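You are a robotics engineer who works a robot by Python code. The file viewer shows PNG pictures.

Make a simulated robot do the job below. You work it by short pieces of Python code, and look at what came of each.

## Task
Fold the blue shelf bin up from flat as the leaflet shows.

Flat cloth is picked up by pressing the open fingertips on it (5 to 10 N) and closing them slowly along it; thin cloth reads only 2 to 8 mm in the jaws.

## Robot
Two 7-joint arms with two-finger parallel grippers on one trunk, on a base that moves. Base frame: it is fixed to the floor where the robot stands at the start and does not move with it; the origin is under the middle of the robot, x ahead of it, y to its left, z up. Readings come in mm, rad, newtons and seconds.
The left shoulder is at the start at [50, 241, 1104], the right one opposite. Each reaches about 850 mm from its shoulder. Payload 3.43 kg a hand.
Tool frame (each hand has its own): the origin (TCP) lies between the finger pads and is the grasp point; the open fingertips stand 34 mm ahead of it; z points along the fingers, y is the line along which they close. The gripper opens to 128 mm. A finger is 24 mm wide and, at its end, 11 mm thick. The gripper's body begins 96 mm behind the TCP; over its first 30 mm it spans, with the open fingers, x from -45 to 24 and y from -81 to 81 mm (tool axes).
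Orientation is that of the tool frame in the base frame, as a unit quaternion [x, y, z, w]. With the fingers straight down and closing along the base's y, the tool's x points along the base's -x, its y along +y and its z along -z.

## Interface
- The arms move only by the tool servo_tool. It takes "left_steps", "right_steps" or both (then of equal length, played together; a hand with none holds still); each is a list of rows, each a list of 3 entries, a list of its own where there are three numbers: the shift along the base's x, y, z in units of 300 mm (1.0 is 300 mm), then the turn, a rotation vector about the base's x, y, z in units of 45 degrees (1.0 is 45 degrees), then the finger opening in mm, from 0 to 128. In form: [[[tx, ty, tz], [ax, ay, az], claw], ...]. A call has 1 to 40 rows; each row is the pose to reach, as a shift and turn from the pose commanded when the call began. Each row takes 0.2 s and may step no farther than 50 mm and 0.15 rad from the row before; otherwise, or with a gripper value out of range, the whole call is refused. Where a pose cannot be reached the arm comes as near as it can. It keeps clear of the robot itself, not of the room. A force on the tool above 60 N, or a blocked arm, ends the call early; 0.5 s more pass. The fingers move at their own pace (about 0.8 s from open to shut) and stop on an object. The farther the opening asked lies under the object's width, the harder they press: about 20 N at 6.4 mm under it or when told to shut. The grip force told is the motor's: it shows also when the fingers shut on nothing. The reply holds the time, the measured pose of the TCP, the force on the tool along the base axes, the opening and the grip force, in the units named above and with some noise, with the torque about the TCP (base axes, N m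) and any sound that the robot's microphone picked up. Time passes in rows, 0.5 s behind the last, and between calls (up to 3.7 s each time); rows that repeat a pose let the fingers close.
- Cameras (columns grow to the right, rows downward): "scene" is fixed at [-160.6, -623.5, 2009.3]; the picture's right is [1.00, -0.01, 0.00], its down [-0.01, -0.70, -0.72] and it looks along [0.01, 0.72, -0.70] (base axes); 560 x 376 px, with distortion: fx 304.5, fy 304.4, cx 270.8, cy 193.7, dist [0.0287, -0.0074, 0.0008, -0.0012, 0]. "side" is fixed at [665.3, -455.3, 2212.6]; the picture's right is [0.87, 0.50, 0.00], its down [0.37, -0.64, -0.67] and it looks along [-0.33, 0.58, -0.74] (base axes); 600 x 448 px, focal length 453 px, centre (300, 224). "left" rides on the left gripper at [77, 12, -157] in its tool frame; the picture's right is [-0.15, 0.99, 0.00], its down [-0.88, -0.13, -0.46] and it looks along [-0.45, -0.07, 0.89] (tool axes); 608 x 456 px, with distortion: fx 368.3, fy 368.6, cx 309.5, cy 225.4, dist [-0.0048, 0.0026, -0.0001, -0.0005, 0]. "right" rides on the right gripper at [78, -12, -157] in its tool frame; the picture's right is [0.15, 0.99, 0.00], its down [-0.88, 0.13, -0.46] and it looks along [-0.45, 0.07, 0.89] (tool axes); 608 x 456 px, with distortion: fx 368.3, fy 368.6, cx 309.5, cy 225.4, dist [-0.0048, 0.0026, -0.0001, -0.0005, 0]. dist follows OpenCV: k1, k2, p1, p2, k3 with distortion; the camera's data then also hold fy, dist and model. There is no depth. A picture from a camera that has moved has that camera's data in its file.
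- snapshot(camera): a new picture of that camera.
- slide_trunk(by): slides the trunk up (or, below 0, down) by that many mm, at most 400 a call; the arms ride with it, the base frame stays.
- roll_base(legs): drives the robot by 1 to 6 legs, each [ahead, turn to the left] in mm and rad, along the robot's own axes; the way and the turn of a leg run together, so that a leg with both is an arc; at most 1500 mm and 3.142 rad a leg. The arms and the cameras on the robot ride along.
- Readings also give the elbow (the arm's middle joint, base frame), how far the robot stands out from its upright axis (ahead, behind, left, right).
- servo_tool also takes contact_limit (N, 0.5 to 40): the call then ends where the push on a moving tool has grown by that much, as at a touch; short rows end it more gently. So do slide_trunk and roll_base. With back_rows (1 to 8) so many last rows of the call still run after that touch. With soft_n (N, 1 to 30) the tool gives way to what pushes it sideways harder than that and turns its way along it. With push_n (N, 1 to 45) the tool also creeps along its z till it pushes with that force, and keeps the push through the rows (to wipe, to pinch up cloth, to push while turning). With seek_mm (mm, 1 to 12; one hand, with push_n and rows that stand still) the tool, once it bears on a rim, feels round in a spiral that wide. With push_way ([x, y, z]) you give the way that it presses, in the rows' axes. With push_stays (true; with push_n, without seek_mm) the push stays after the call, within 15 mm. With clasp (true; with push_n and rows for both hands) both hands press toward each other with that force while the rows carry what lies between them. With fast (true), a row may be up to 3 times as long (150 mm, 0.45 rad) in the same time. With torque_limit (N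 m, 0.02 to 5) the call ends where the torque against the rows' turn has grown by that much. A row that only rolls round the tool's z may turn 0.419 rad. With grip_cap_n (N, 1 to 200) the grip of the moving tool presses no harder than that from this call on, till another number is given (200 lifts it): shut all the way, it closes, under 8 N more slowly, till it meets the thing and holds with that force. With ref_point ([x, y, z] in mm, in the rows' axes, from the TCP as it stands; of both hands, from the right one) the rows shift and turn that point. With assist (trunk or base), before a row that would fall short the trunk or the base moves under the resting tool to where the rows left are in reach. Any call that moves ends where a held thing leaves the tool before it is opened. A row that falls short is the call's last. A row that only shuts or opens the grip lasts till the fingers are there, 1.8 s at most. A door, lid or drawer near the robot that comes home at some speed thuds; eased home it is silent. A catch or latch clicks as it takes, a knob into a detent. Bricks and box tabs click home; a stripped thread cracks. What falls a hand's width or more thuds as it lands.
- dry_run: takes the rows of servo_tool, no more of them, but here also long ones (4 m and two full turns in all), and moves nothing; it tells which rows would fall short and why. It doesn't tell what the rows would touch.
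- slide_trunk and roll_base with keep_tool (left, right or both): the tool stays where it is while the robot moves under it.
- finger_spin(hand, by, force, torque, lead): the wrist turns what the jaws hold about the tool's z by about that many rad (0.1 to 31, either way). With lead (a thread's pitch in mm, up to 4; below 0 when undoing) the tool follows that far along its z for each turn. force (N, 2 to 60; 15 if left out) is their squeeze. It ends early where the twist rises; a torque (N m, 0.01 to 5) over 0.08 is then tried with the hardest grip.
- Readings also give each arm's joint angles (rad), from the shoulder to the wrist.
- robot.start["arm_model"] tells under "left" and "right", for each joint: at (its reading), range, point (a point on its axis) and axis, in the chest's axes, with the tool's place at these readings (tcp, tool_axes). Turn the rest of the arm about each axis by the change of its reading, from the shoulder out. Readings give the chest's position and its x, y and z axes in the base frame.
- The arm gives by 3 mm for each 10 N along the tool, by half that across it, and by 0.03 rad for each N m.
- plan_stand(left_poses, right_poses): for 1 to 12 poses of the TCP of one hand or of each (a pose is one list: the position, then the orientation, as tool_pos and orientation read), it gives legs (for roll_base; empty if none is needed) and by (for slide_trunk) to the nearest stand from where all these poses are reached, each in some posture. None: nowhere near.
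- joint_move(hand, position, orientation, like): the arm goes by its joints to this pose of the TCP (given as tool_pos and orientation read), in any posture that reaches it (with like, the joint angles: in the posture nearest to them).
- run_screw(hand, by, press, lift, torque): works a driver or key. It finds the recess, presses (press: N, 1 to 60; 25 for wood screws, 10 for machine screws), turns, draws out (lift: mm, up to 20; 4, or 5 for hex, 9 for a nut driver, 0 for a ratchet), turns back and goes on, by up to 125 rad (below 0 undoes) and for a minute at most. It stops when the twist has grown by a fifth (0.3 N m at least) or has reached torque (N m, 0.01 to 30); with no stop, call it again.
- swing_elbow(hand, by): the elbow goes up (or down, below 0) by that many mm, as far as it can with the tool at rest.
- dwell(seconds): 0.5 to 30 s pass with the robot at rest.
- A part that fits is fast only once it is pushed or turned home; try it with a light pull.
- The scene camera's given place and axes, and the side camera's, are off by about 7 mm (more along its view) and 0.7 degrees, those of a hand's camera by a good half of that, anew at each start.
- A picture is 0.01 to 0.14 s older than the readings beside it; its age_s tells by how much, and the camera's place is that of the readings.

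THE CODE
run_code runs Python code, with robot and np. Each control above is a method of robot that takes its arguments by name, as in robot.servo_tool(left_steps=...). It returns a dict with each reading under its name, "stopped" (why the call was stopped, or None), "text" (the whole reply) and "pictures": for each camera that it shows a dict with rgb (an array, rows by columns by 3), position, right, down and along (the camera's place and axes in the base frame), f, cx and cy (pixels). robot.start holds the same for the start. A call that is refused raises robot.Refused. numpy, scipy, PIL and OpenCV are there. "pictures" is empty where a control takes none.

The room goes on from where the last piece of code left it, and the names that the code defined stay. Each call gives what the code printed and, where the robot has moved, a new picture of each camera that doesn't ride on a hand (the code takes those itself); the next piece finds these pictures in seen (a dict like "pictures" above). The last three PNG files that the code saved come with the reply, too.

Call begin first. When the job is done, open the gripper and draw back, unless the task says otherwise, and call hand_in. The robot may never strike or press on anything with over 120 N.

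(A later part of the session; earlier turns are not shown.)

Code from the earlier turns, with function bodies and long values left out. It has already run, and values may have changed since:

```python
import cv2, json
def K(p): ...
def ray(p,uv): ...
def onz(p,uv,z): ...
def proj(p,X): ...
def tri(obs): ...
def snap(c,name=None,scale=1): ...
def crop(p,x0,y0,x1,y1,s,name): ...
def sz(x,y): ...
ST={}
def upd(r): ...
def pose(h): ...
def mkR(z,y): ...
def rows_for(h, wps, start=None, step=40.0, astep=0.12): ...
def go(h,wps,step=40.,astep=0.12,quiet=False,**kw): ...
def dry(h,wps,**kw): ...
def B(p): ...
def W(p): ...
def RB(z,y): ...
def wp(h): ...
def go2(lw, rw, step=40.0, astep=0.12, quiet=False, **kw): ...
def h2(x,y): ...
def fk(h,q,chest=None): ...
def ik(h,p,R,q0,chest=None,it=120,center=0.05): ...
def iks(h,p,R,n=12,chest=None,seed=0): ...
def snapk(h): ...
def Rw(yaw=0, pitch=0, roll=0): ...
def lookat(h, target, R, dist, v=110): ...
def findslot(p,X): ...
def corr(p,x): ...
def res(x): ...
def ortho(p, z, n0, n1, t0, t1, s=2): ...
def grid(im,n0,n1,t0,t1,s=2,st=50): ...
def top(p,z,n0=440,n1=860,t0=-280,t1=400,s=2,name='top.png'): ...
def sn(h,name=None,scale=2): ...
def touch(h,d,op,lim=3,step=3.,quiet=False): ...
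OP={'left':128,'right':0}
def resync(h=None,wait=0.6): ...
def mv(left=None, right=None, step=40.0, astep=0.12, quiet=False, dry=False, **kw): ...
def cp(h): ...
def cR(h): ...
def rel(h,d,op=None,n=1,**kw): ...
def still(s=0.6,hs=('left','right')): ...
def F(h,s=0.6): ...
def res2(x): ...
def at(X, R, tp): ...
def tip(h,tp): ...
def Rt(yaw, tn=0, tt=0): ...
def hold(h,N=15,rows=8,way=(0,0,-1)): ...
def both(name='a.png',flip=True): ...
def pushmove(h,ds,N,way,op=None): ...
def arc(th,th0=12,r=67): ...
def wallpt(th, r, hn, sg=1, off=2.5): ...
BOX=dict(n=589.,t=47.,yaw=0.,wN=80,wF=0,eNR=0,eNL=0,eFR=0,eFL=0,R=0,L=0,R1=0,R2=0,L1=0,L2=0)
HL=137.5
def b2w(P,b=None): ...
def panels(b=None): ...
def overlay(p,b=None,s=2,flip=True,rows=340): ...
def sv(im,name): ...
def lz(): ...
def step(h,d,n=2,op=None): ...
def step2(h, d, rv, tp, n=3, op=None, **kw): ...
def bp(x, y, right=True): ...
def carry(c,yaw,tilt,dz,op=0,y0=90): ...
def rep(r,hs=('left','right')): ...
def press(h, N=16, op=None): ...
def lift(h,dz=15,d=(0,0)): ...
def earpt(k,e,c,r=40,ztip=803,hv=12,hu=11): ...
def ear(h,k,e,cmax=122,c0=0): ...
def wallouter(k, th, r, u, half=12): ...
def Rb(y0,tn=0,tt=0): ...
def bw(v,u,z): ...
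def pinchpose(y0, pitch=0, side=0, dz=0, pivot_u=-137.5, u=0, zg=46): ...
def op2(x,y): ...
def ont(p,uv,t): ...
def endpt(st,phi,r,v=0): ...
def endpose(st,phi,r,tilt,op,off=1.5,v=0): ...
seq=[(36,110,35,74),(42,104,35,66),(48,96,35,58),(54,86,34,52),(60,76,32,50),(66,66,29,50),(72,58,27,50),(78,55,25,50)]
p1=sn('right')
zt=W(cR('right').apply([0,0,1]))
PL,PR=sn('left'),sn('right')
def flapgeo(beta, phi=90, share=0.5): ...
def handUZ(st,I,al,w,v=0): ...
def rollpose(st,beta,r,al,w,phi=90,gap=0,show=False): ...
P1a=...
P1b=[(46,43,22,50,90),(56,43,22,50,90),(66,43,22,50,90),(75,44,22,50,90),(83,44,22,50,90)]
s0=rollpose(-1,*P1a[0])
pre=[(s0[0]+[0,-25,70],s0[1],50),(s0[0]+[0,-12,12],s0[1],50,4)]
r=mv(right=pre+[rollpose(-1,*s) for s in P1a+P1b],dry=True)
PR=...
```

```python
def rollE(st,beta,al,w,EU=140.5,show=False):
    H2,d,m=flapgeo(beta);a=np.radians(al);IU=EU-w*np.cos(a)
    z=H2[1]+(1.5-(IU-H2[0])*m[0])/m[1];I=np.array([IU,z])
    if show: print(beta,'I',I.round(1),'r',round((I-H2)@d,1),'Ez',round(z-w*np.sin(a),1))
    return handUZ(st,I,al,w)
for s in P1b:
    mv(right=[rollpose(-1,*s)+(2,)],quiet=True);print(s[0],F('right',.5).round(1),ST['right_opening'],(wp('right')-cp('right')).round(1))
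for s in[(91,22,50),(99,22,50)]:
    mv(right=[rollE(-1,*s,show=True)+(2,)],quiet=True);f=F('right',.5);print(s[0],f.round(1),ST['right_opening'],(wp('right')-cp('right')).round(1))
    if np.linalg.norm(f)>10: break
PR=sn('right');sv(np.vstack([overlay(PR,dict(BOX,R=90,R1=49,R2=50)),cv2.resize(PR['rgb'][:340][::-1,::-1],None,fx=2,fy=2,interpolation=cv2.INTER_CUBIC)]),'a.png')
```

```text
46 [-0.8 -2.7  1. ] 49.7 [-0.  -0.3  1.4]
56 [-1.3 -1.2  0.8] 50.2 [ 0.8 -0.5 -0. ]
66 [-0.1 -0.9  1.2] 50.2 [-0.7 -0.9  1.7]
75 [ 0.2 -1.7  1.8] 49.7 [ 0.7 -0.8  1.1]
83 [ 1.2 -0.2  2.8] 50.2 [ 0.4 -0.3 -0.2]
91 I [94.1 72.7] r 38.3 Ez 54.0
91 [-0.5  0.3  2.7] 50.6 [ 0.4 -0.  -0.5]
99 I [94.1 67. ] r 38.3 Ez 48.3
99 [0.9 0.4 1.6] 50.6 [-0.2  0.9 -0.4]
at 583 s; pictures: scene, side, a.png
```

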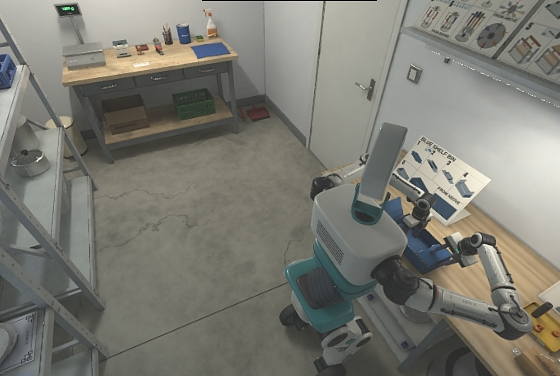

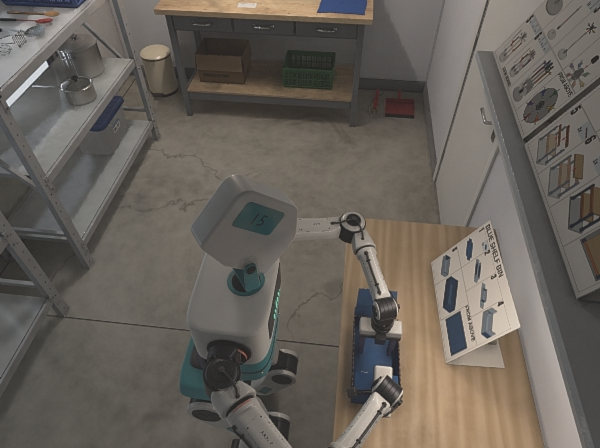

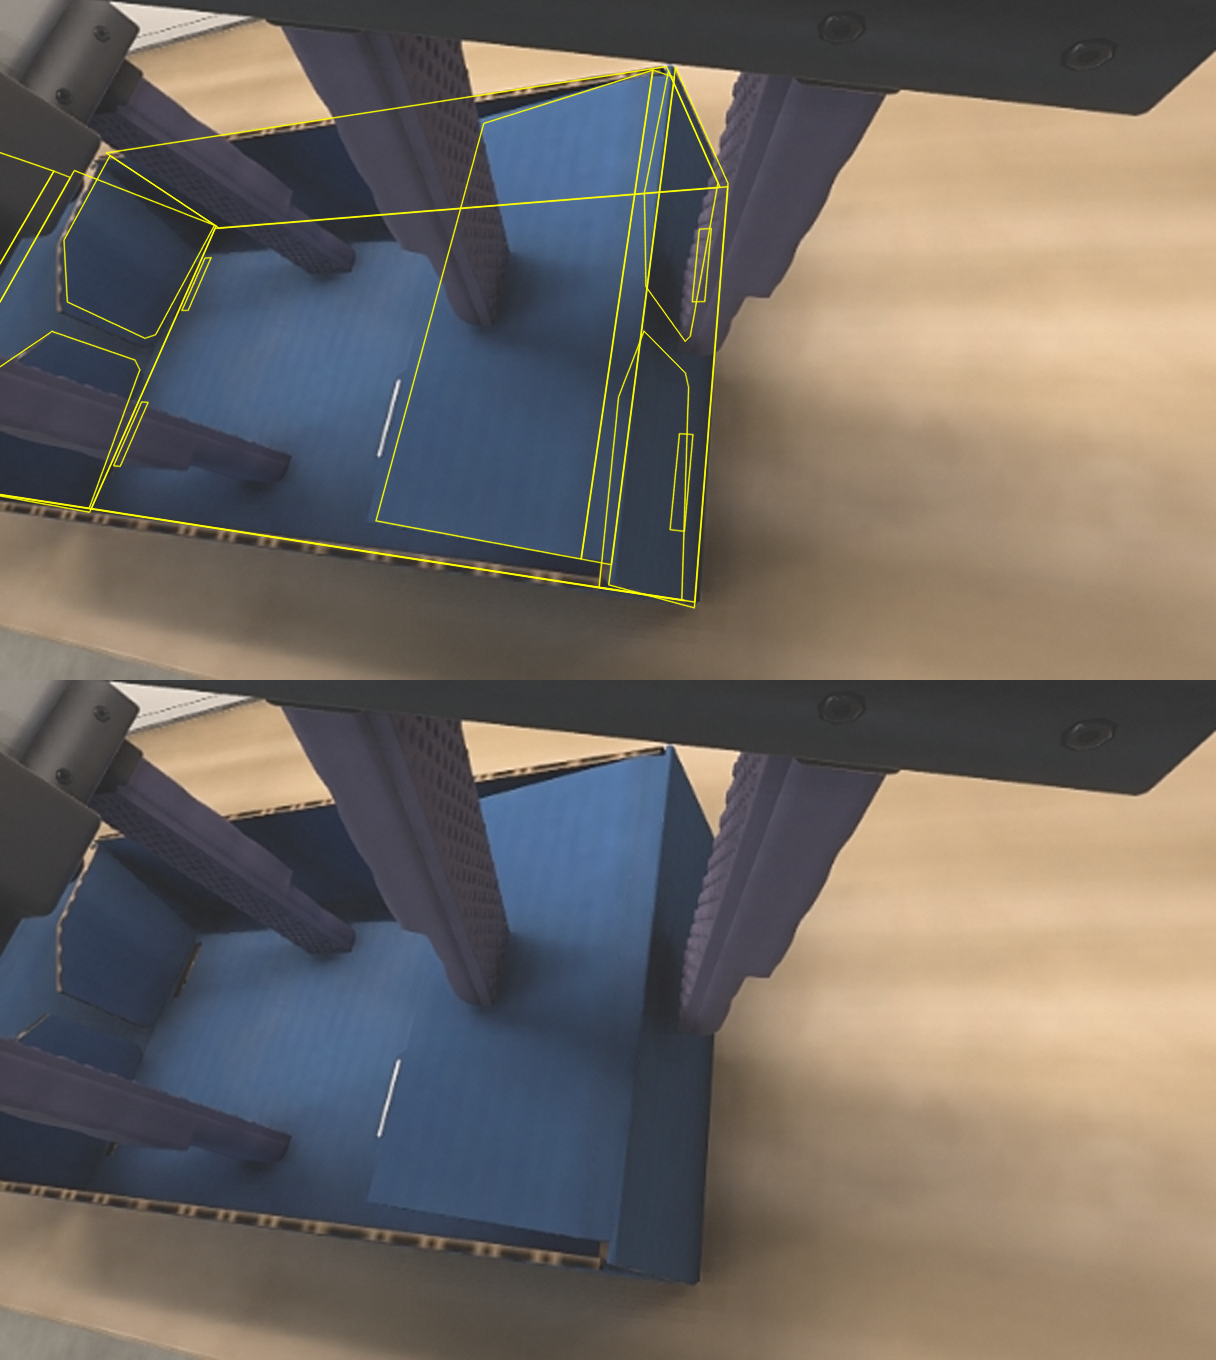

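```python
def snd(r):
    for l in r['text'].split('\n'):
        k=l.split(':')[0]
        if l=='stops so far: 1, the hardest at 107 N': continue
        if not(k.startswith(('left_','right_','time_s','trunk travel','robot x','stands out','chest','right joints allow','left joints allow'))): print('  |',l)
P2=[(108,20,50),(117,17,50),(126,14,50),(134,11,46),(142,9,40),(150,7,35)]
for s in P2:
    r=mv(right=[rollE(-1,*s,show=True)+(3,)],quiet=True);snd(r);f=F('right',.5);print(s[0],f.round(1),ST['right_opening'],ST['right_grip_force'],(wp('right')-cp('right')).round(1))
    if np.linalg.norm(f)>10 or r['stopped']: break
PR=sn('right');sv(np.vstack([overlay(PR,dict(BOX,R=90,R1=75,R2=75)),cv2.resize(PR['rgb'][:340][::-1,::-1],None,fx=2,fy=2,interpolation=cv2.INTER_CUBIC)]),'a.png')
```

```text
108 I [93.5 60.2] r 39.8 Ez 43.1
108 [-0.2 -0.   2. ] 50.6 0.7 [-0.   0.7 -0.1]
117 I [92.7 52.5] r 42.8 Ez 37.9
117 [-0.5  0.8  1.3] 50.6 0.5 [-0.4  0.1  0.1]
126 I [92.  43.5] r 47.5 Ez 31.4
126 [-0.1  0.4  1.8] 50.5 1.4 [0.1 0.2 0.1]
134 I [95.3 37.3] r 48.2 Ez 28.6
134 [0.5 1.9 1.9] 46.3 0.4 [-0.5  0.8 -0.5]
142 I [101.   33.5] r 46.6 Ez 27.2
142 [0.3 1.5 1.2] 40.7 1.4 [0.1 0.  0.8]
150 I [105.8  28.5] r 47.4 Ez 24.3
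150 [-0.2  2.   0.9] 34.9 1.0 [1.2 0.1 0.9]
at 592 s; pictures: scene, side, a.png
```

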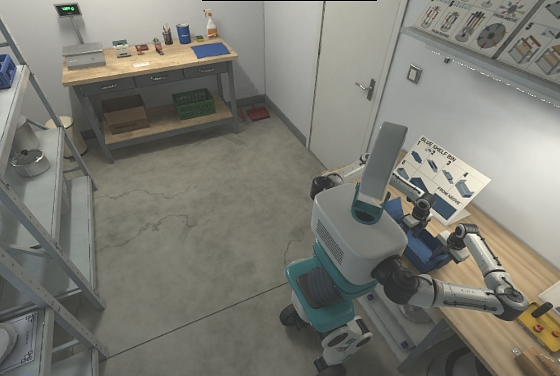

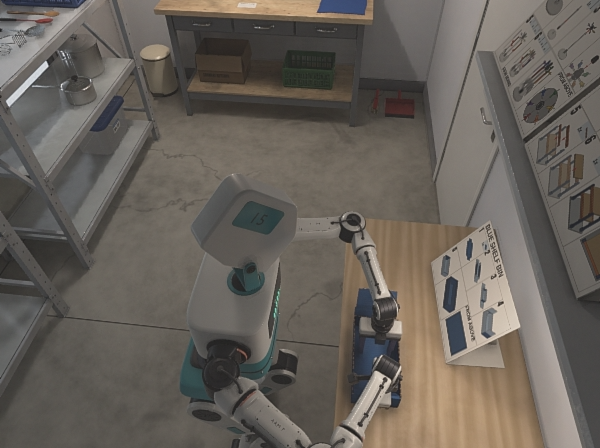

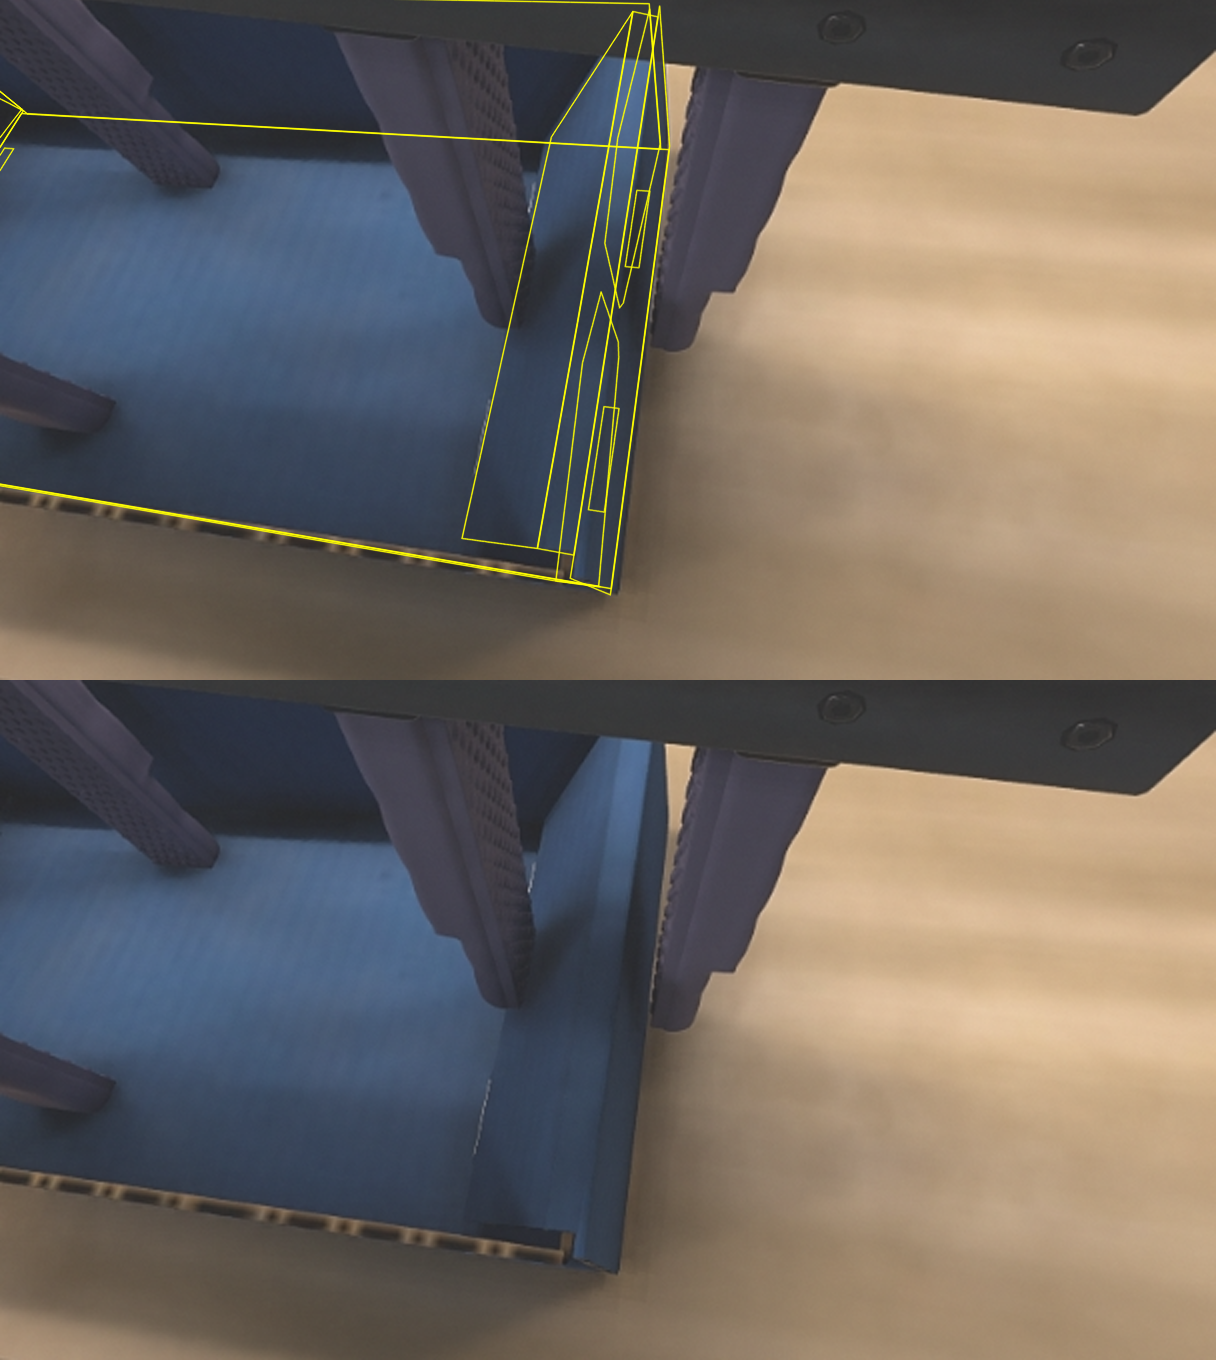

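```python
def closeE(st,w,z,al,EU=140.):
    a=np.radians(al);return handUZ(st,np.array([EU-w*np.cos(a),z]),al,w)
for s in[(29,24,5),(23,21,3),(18,19,1),(14,18,0),(10.5,17,0)]:
    r=mv(right=[closeE(-1,*s)+(3,)],quiet=True);snd(r);r=upd(robot.dwell(seconds=0.7));snd(r);f=W(r['right_force'])
    print(s,f.round(1),ST['right_opening'],ST['right_grip_force'],(wp('right')-cp('right')).round(1),W(r['left_force']).round(1))
    if np.linalg.norm(f)>12 or r['stopped']: break
PR=sn('right');sv(np.vstack([overlay(PR,dict(BOX,R=90,R1=90,R2=90)),cv2.resize(PR['rgb'][:340][::-1,::-1],None,fx=2,fy=2,interpolation=cv2.INTER_CUBIC)]),'a.png')
```

```text
(29, 24, 5) [-0.5  2.9  0.2] 29.7 1.3 [-1.4  0.3 -1.5] [-1.5  1.9 14.9]
(23, 21, 3) [-0.4  4.   4.1] 24.6 5.0 [-0.6  2.4  2.3] [-1.5  0.6 14.8]
(18, 19, 1) [-1.2  6.1  6.2] 23.0 16.0 [-0.5  3.4  4.3] [-1.3  0.9 14.7]
(14, 18, 0) [-0.8  9.4  7.6] 22.9 15.8 [1.3 3.1 4.6] [-0.5  0.2 14.7]
at 599 s; pictures: scene, side, a.png
```

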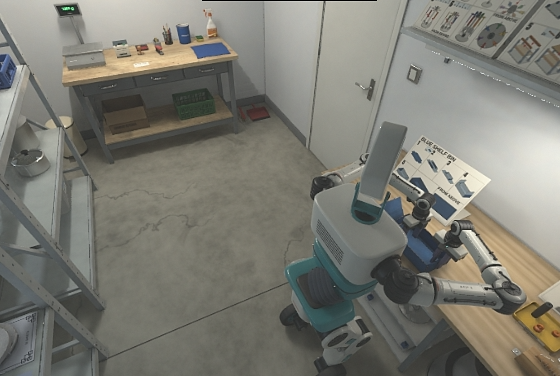

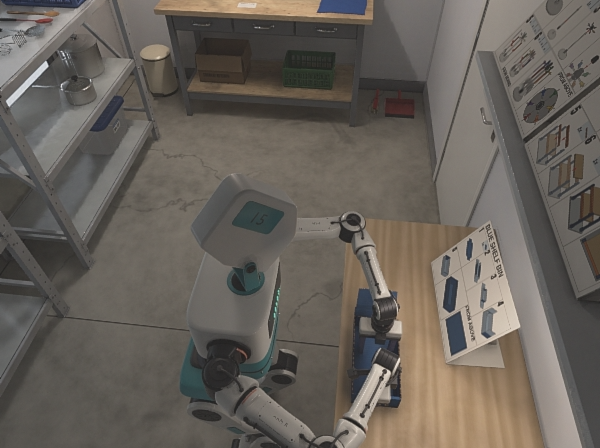

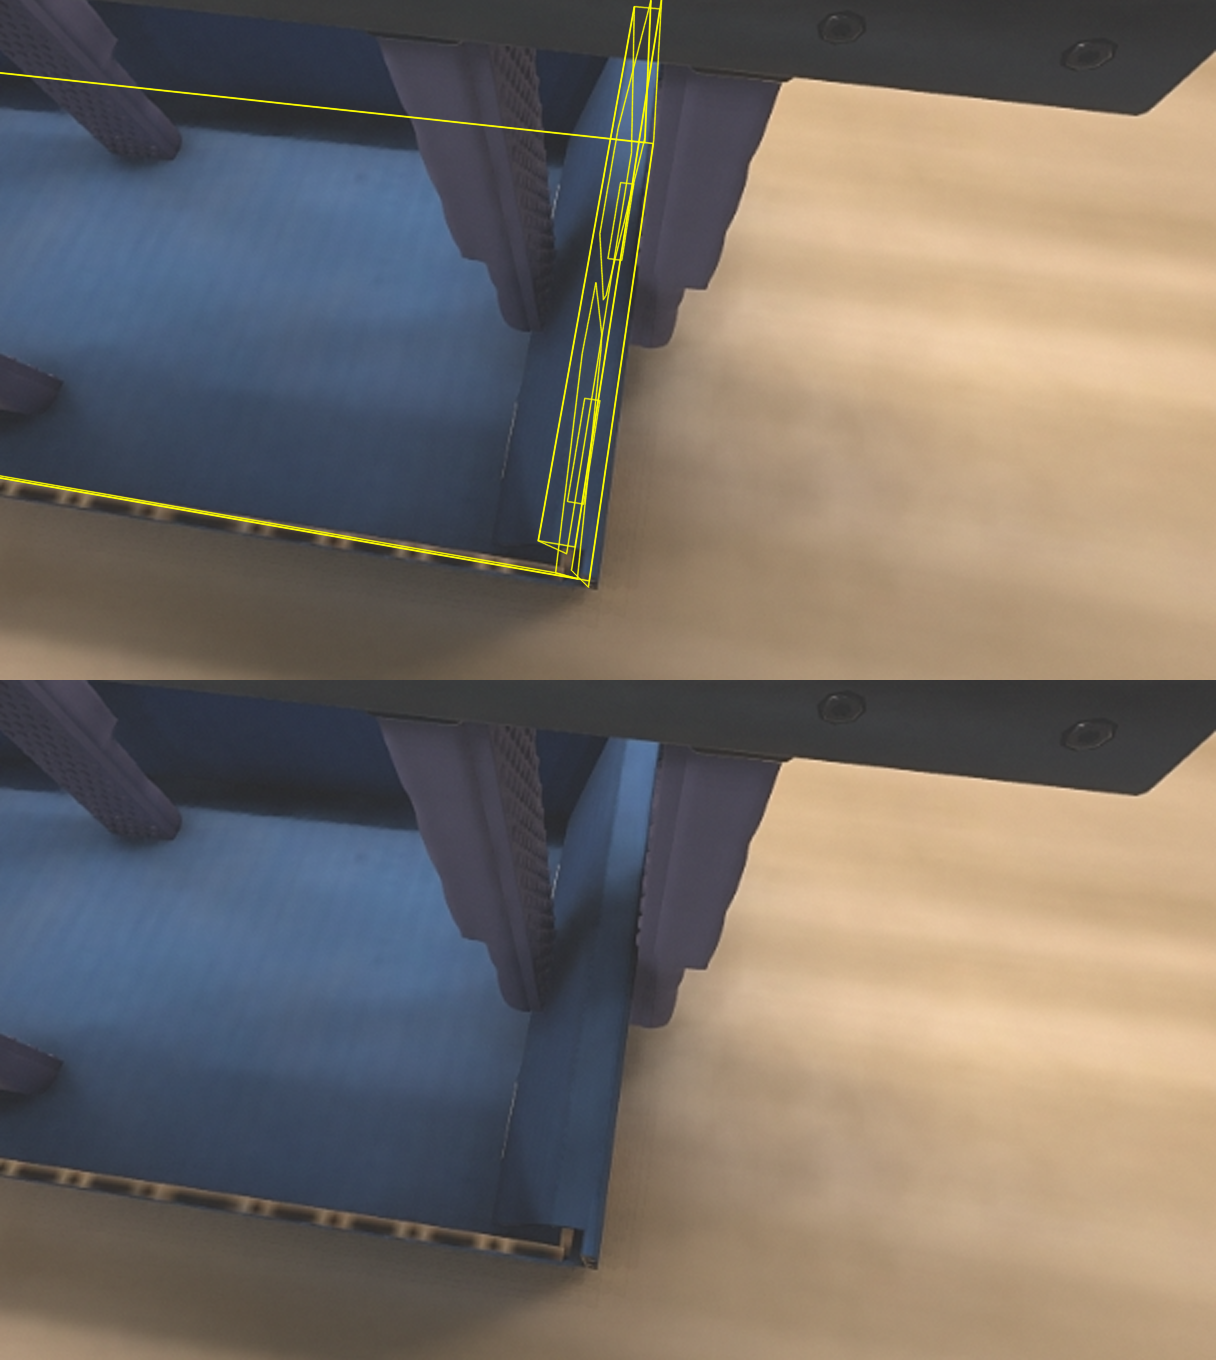

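```python
def st1(h,d,op,n=3):
    rows=[[(B(np.array(d,float)*(i+1)/n)/300).tolist(),[0,0,0],op] for i in range(n)]
    r=upd(robot.servo_tool(**{h+'_steps':rows}));snd(r);OP[h]=op;r=upd(robot.dwell(seconds=0.6));snd(r);f=W(r[h+'_force'])
    print(d,op,'F',f.round(1),'open',r[h+'_opening'],'grip',r[h+'_grip_force'],wp(h).round(1));return f
st1('right',[0,2.5,3.5],14)
st1('right',[0,0,2.5],14)
PR=sn('right','a.png')
```

```text
[0, 2.5, 3.5] 14 F [-1.3  4.6  1.5] open 22.7 grip 19.6 [ 591.3 -127.9  838.5]
[0, 0, 2.5] 14 F [-2.6  2.2  0.9] open 20.3 grip 19.4 [ 590.5 -127.   840.2]
at 602 s; pictures: scene, side, a.png
```

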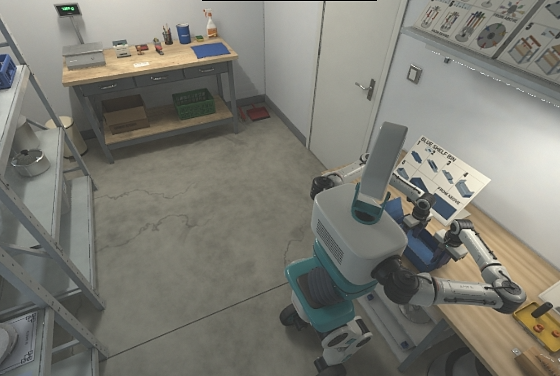

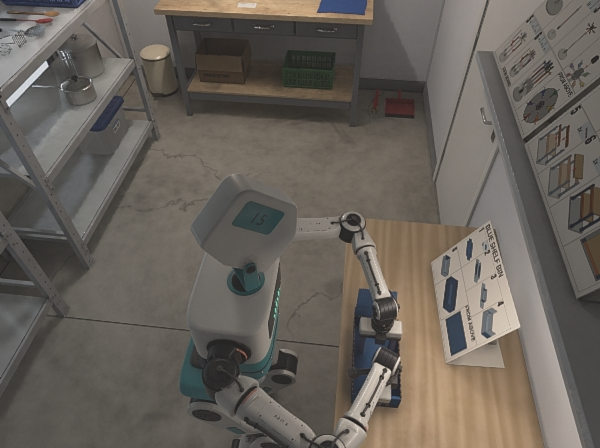

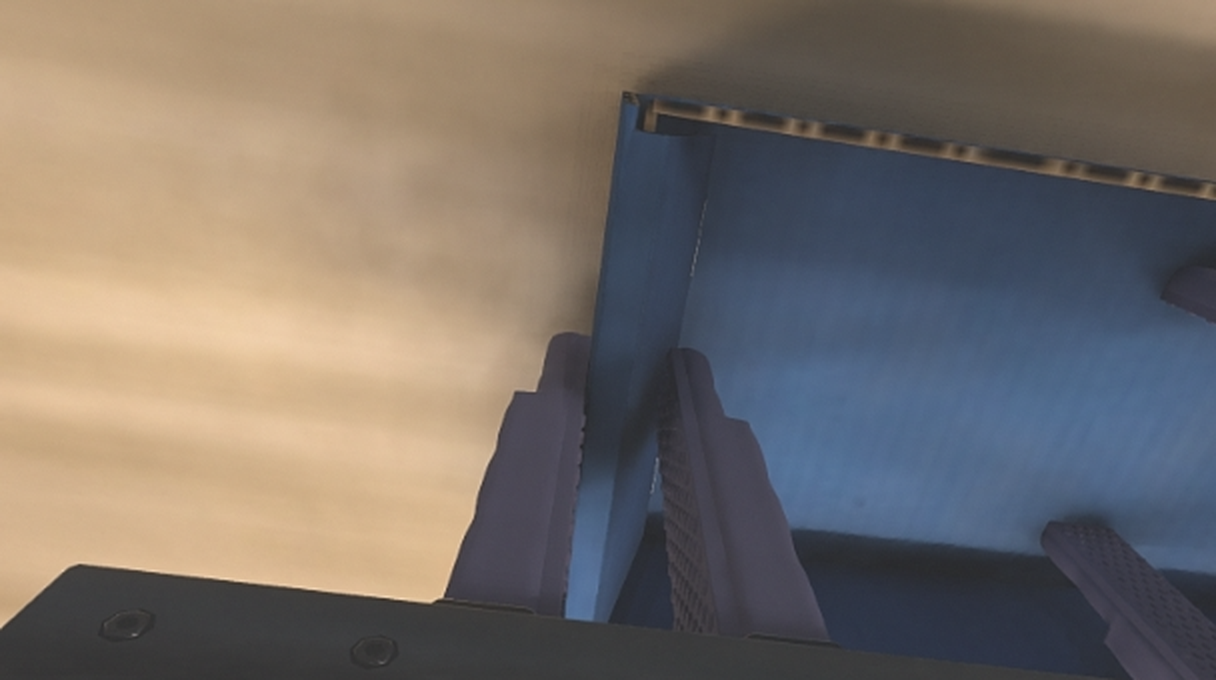

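```python
for i in range(5):
    w=ST['right_opening'];f=W(ST['right_force'])
    op=max(w-6.8,4.)
    dz=1.5 if f[2]>-2.5 else 0.
    dt=float(np.clip(f[1]*0.3,-1.5,1.5))
    st1('right',[0,dt,dz],op)
    if ST['right_opening']<11.5: break
PR=sn('right','a.png')
```

```text
[0, 0.6736929272301598, 1.5] 13.5 F [ 1.4  2.1 -2.6] open 19.5 grip 17.7 [ 590.3 -127.2  840.4]
[0, 0.6379544487246986, 0.0] 12.7 F [ 0.2 -2.1 -3.5] open 19.4 grip 15.9 [ 590.1 -127.1  840.6]
[0, -0.6151197921827891, 0.0] 12.599999999999998 F [-1.7 -2.1 -2.1] open 18.3 grip 15.1 [ 589.3 -128.2  840.2]
[0, -0.6291208446048312, 1.5] 11.5 F [-0.4 -1.  -3.9] open 17.7 grip 13.0 [ 589.2 -127.8  839.1]
[0, -0.3019883857632285, 0.0] 10.899999999999999 F [ 1.  -2.4 -0.8] open 14.9 grip 10.3 [ 590.6 -128.9  841.2]
at 610 s; pictures: scene, side, a.png
```

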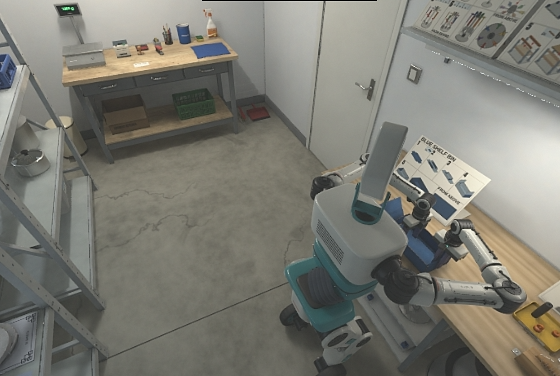

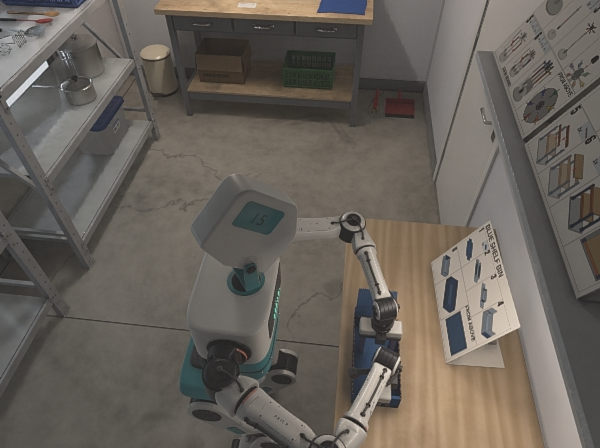

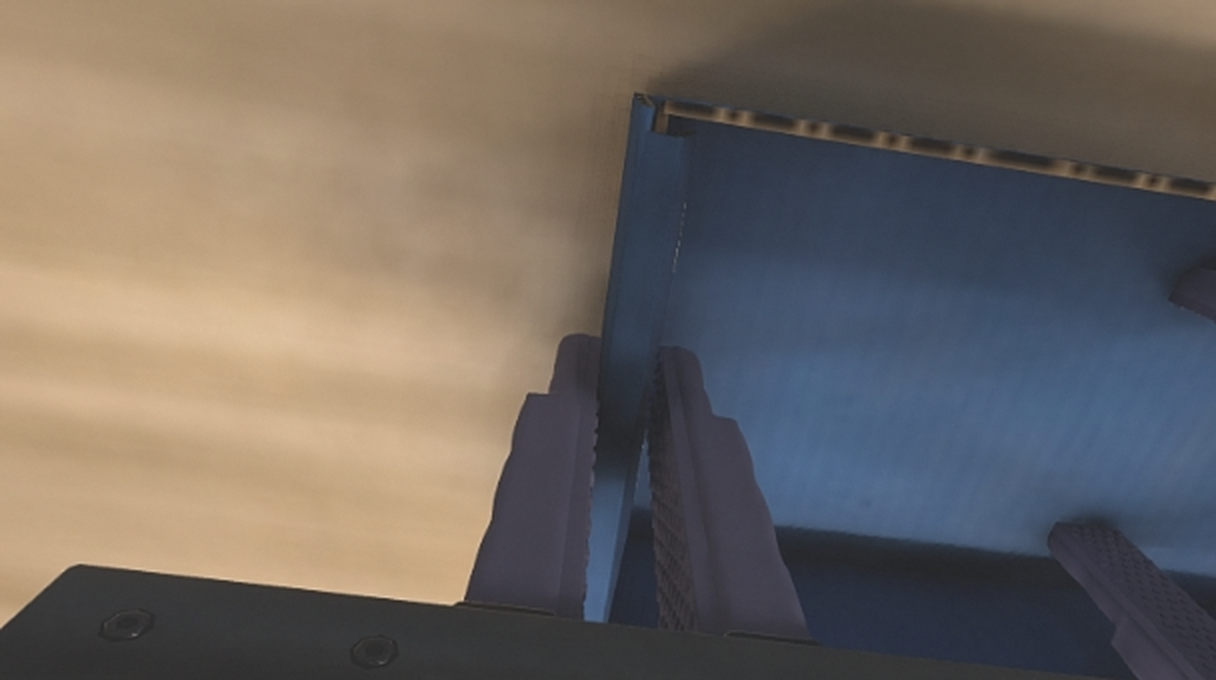

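```python
st1('right',[0,-2,0],7)
st1('right',[0,-1,-1],3)
PR=sn('right','a.png')
```

```text
[0, -2, 0] 7 F [ 0.6 -2.3 -1.3] open 9.3 grip 9.7 [ 590.3 -132.1  841. ]
[0, -1, -1] 3 F [-1.3 -2.5  1.1] open 9.2 grip 9.3 [ 590.3 -132.1  841. ]
at 618 s; pictures: scene, side, a.png
```

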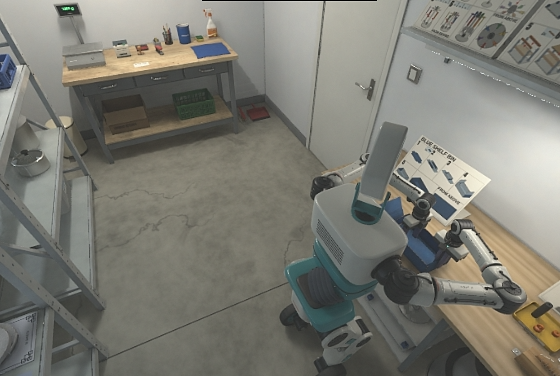

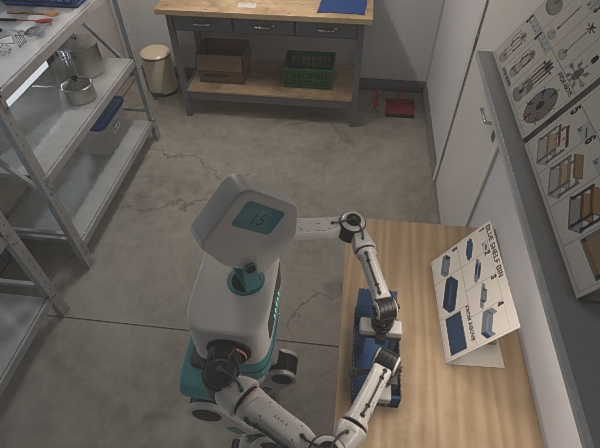

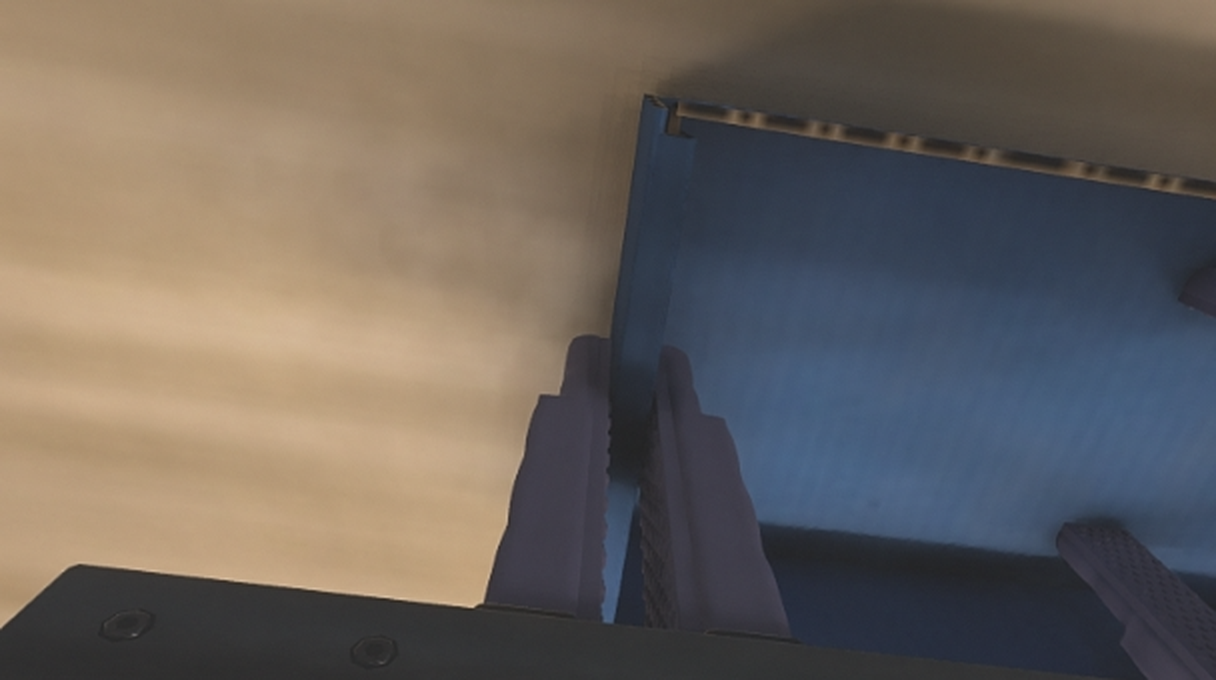

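```python
print(ST.keys())
r=upd(robot.servo_tool(right_steps=[[(B([0,0.5,-2])/300).tolist(),[0,0,0],3]]*3));print(r['text'])
st1('right',[0,0,-1.5],3)
st1('right',[0,0,0],16)
PR=sn('right','a.png')
```

```text
dict_keys(['stopped', 'text', 'time_s', 'left_tool_pos', 'left_orientation', 'left_force', 'left_ft_torque', 'left_opening', 'left_grip_force', 'left_joint angles', 'left_elbow', 'right_tool_pos', 'right_orientation', 'right_force', 'right_ft_torque', 'right_opening', 'right_grip_force', 'right_joint angles', 'right_elbow', 'trunk travel left (down, up)', 'robot x, y, heading', 'stands out', 'chest position', 'chest axes', 'arm_model', "left joints allow a turn about the tool's z of", "right joints allow a turn about the tool's z of", 'left hand out of reach, approached as far as the arm can', 'left_mean force', 'right_mean force', 'stopped in row 10 (right hand)', 'stopped in row 9 (right hand)', 'stopped in row 7 (left hand)', 'left_still pressing with', 'stopped in row 6 (right hand)', 'stopped in row 7 (right hand)', 'stopped in row 4 (right hand)', 'stopped in row 5 (right hand)', 'stops so far', 'stopped in row 2 (left hand)', 'stopped in row 4 (left hand)', 'stopped in row 8 (left hand)', 'stopped in row 8 (right hand)', 'right_still pressing with', 'stopped in row 6 (left hand)'])
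time_s: 618.7
left_tool_pos: [523.4, 278.8, 817.6]
left_orientation: [0.547, 0.837, -0.001, 0.002]
left_force: [-0.7, 1.2, 14.9]
left_mean force: [-0.88, 0.61, 14.77]
left_still pressing with: 15
left_ft_torque: [0.06, 0.15, -0.07]
left_opening: 79.6
left_grip_force: 0.1
left_joint angles: [1.494, 0.33, -1.677, 1.564, 1.501, -1.436, -0.328]
left_elbow: [307.1, 489.0, 1095.0]
right_tool_pos: [593.5, 117.1, 841.0]
right_orientation: [-0.205, 0.979, 0.002, 0.005]
right_force: [-1.3, -3.0, 3.2]
right_mean force: [-0.56, -3.42, 2.66]
right_ft_torque: [0.05, 0.0, 0.05]
right_opening: 9.2
right_grip_force: 9.2
right_joint angles: [1.548, 0.578, -1.67, 1.724, 1.529, -1.459, 1.148]
right_elbow: [569.6, -179.8, 1110.8]
right joints allow a turn about the tool's z of: [1.745, -4.014]
trunk travel left (down, up): [-290.0, 111.0]
robot x, y, heading: [116.9, 51.6, 0.415]
stands out: [527.0, 280.0, 383.0, 456.0]
chest position: [116.4, 51.1, 1116.8]
chest axes: [[0.9165, 0.4, 0.0015], [-0.4, 0.9165, 0.0003], [-0.0013, -0.0009, 1.0]]
stops so far: 1, the hardest at 107 N
[0, 0, -1.5] 3 F [-0.3 -4.2  6.6] open 9.2 grip 9.7 [ 590.3 -132.1  841. ]
[0, 0, 0] 16 F [ 0.7 -0.6 -0.5] open 16.1 grip 0.2 [ 590.  -131.2  840.7]
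at 622 s; pictures: scene, side, a.png
```

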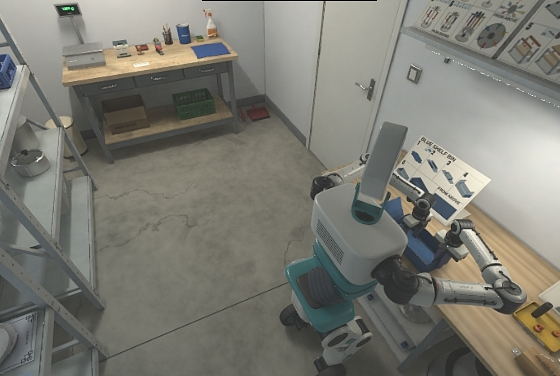

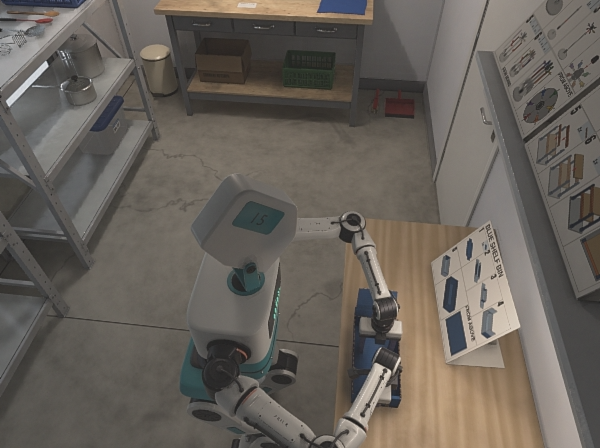

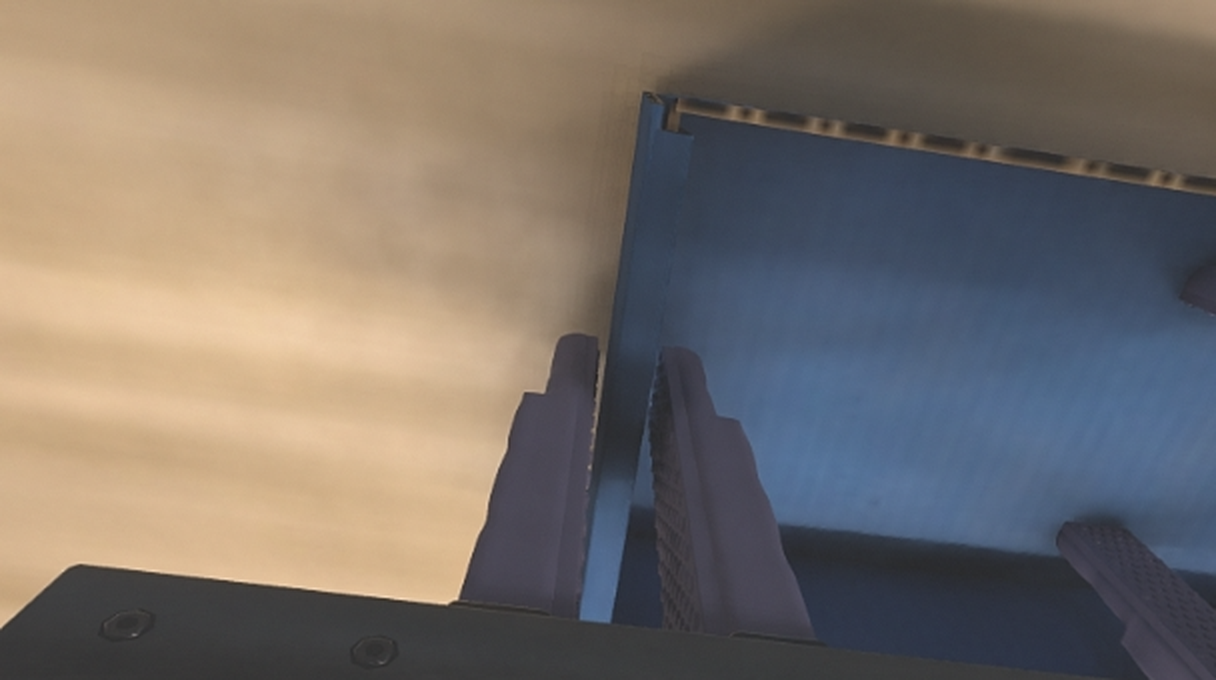

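```python
st1('right',[0,0,0],30);resync('right',0)
mv(right=[(cp('right')+[0,0,80],cR('right'),30,5),([590,-280,980],Rb(0),60)],quiet=True)
lift('left',20)
mv(left=[(cp('left')+[0,0,100],cR('left'),80,4)],quiet=True)
Rv=Rb(-90,0,-22)
p=W(lookat('left',bw(0,-130,5),Rv,250,v=135));print(p)
mv(left=[(p+[0,0,30],Rv,128),(p,Rv,128,3)],quiet=True);still(hs=('left',))
BOX.update(R=90,R1=90,R2=90,eNR=90,eFR=90)
PL=sn('left');sv(np.vstack([overlay(PL),cv2.resize(PL['rgb'][:340][::-1,::-1],None,fx=2,fy=2,interpolation=cv2.INTER_CUBIC)]),'a.png')
```

```text
[0, 0, 0] 30 F [ 0.1 -0.6 -0.6] open 30.5 grip 0.0 [ 589.1 -131.2  841.7]
[ 587.27  -114.265  874.37 ]
t=631.7 stopped=None
 left: p=[ 586.6 -116.   883.8] z=[ 0.   -0.38 -0.92] y=[ 1. -0.  0.] F=[-0.4  1.6 17.7] T=[-0.03  0.1  -0.07] op=127.8 g=0.1
at 632 s; pictures: scene, side, a.png
```

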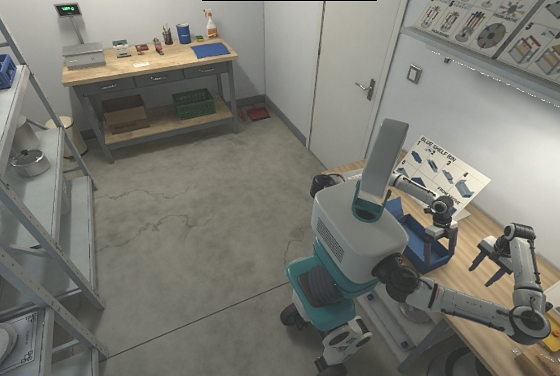

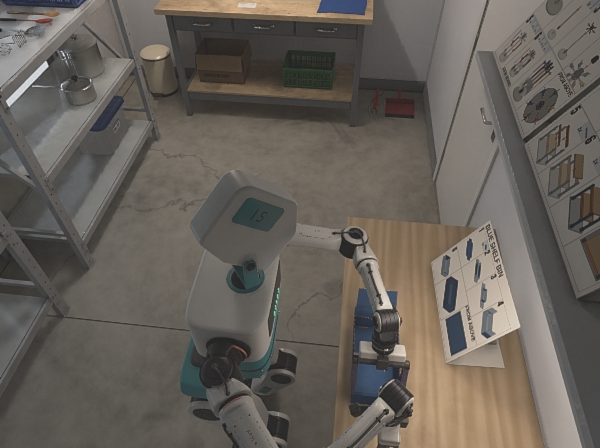

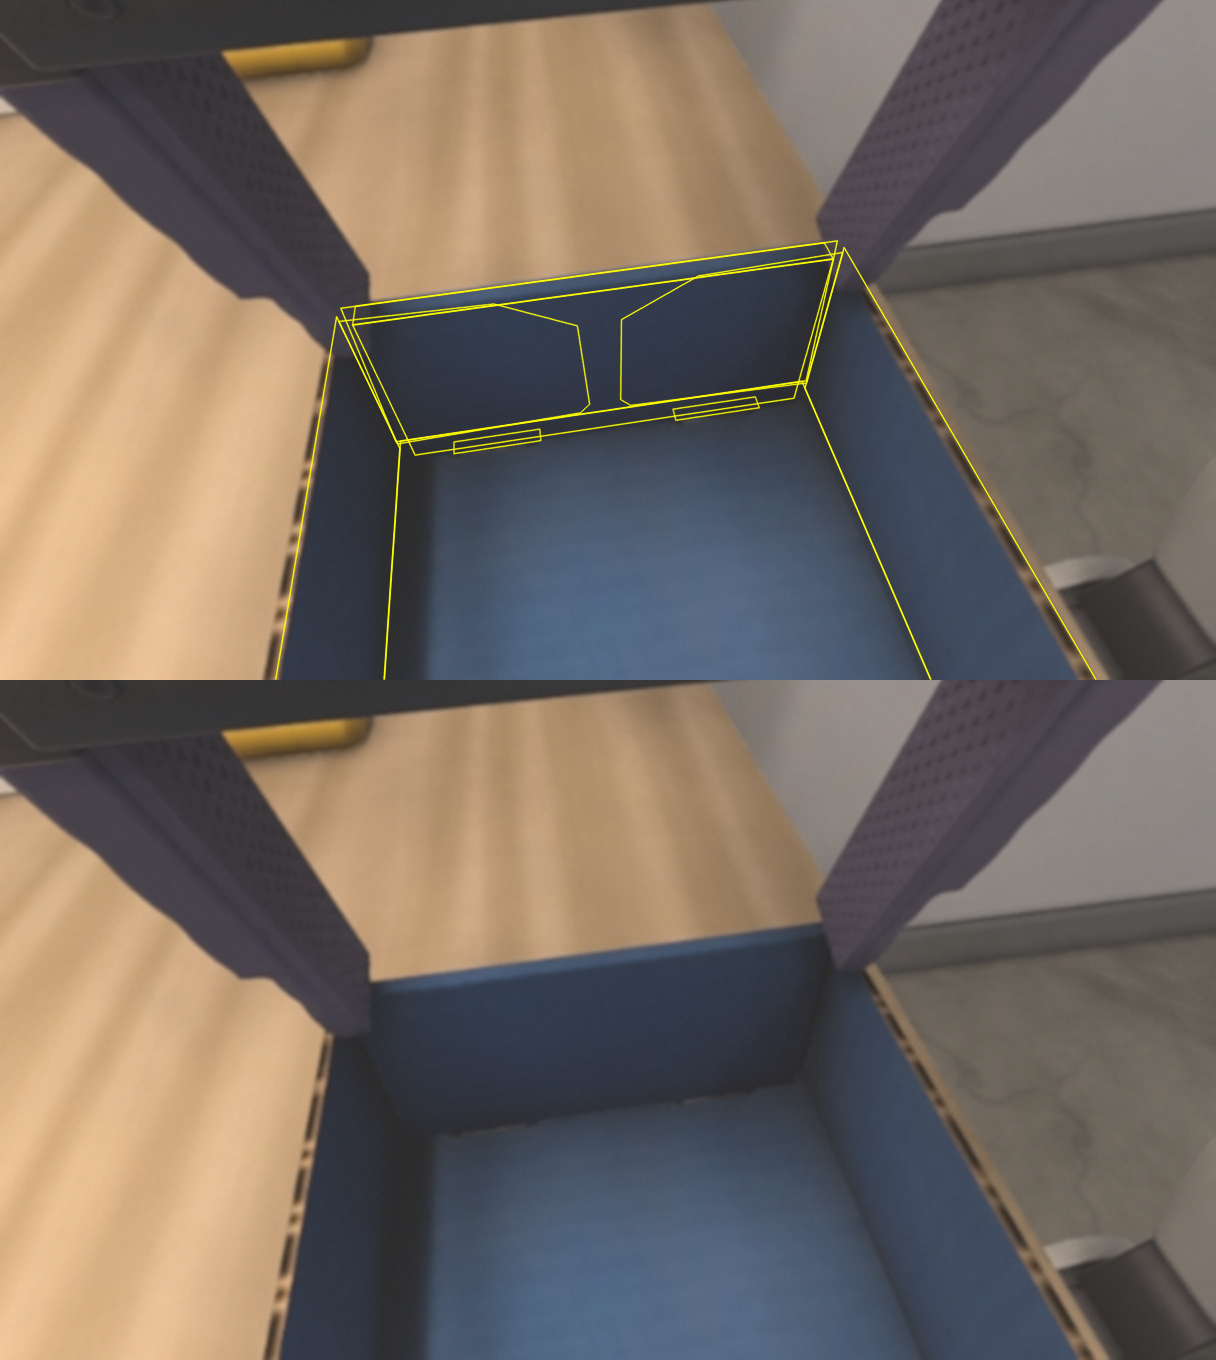

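```python
mv(left=[(cp('left')+[0,0,35],Rv,128,3)],quiet=True);still(hs=('left',))
PL2=sn('left')
def enh(p,x0,y0,x1,y1,s=5,g=2.2):
    im=p['rgb'][:340][::-1,::-1][y0:y1,x0:x1].astype(float)*g
    return cv2.resize(np.clip(im,0,255).astype(np.uint8),None,fx=s,fy=s,interpolation=cv2.INTER_CUBIC)
sv(np.vstack([enh(PL,160,110,450,250,4.5),enh(PL2,160,130,450,290,4.5)]),'a.png')
```

```text
t=633.3 stopped=None
 left: p=[ 588.8 -115.1  910.6] z=[-0.   -0.37 -0.93] y=[ 1. -0.  0.] F=[-0.4 -0.6  0.5] T=[ 0.01 -0.02  0.04] op=127.8 g=0.1
at 633 s; pictures: scene, side, a.png
```

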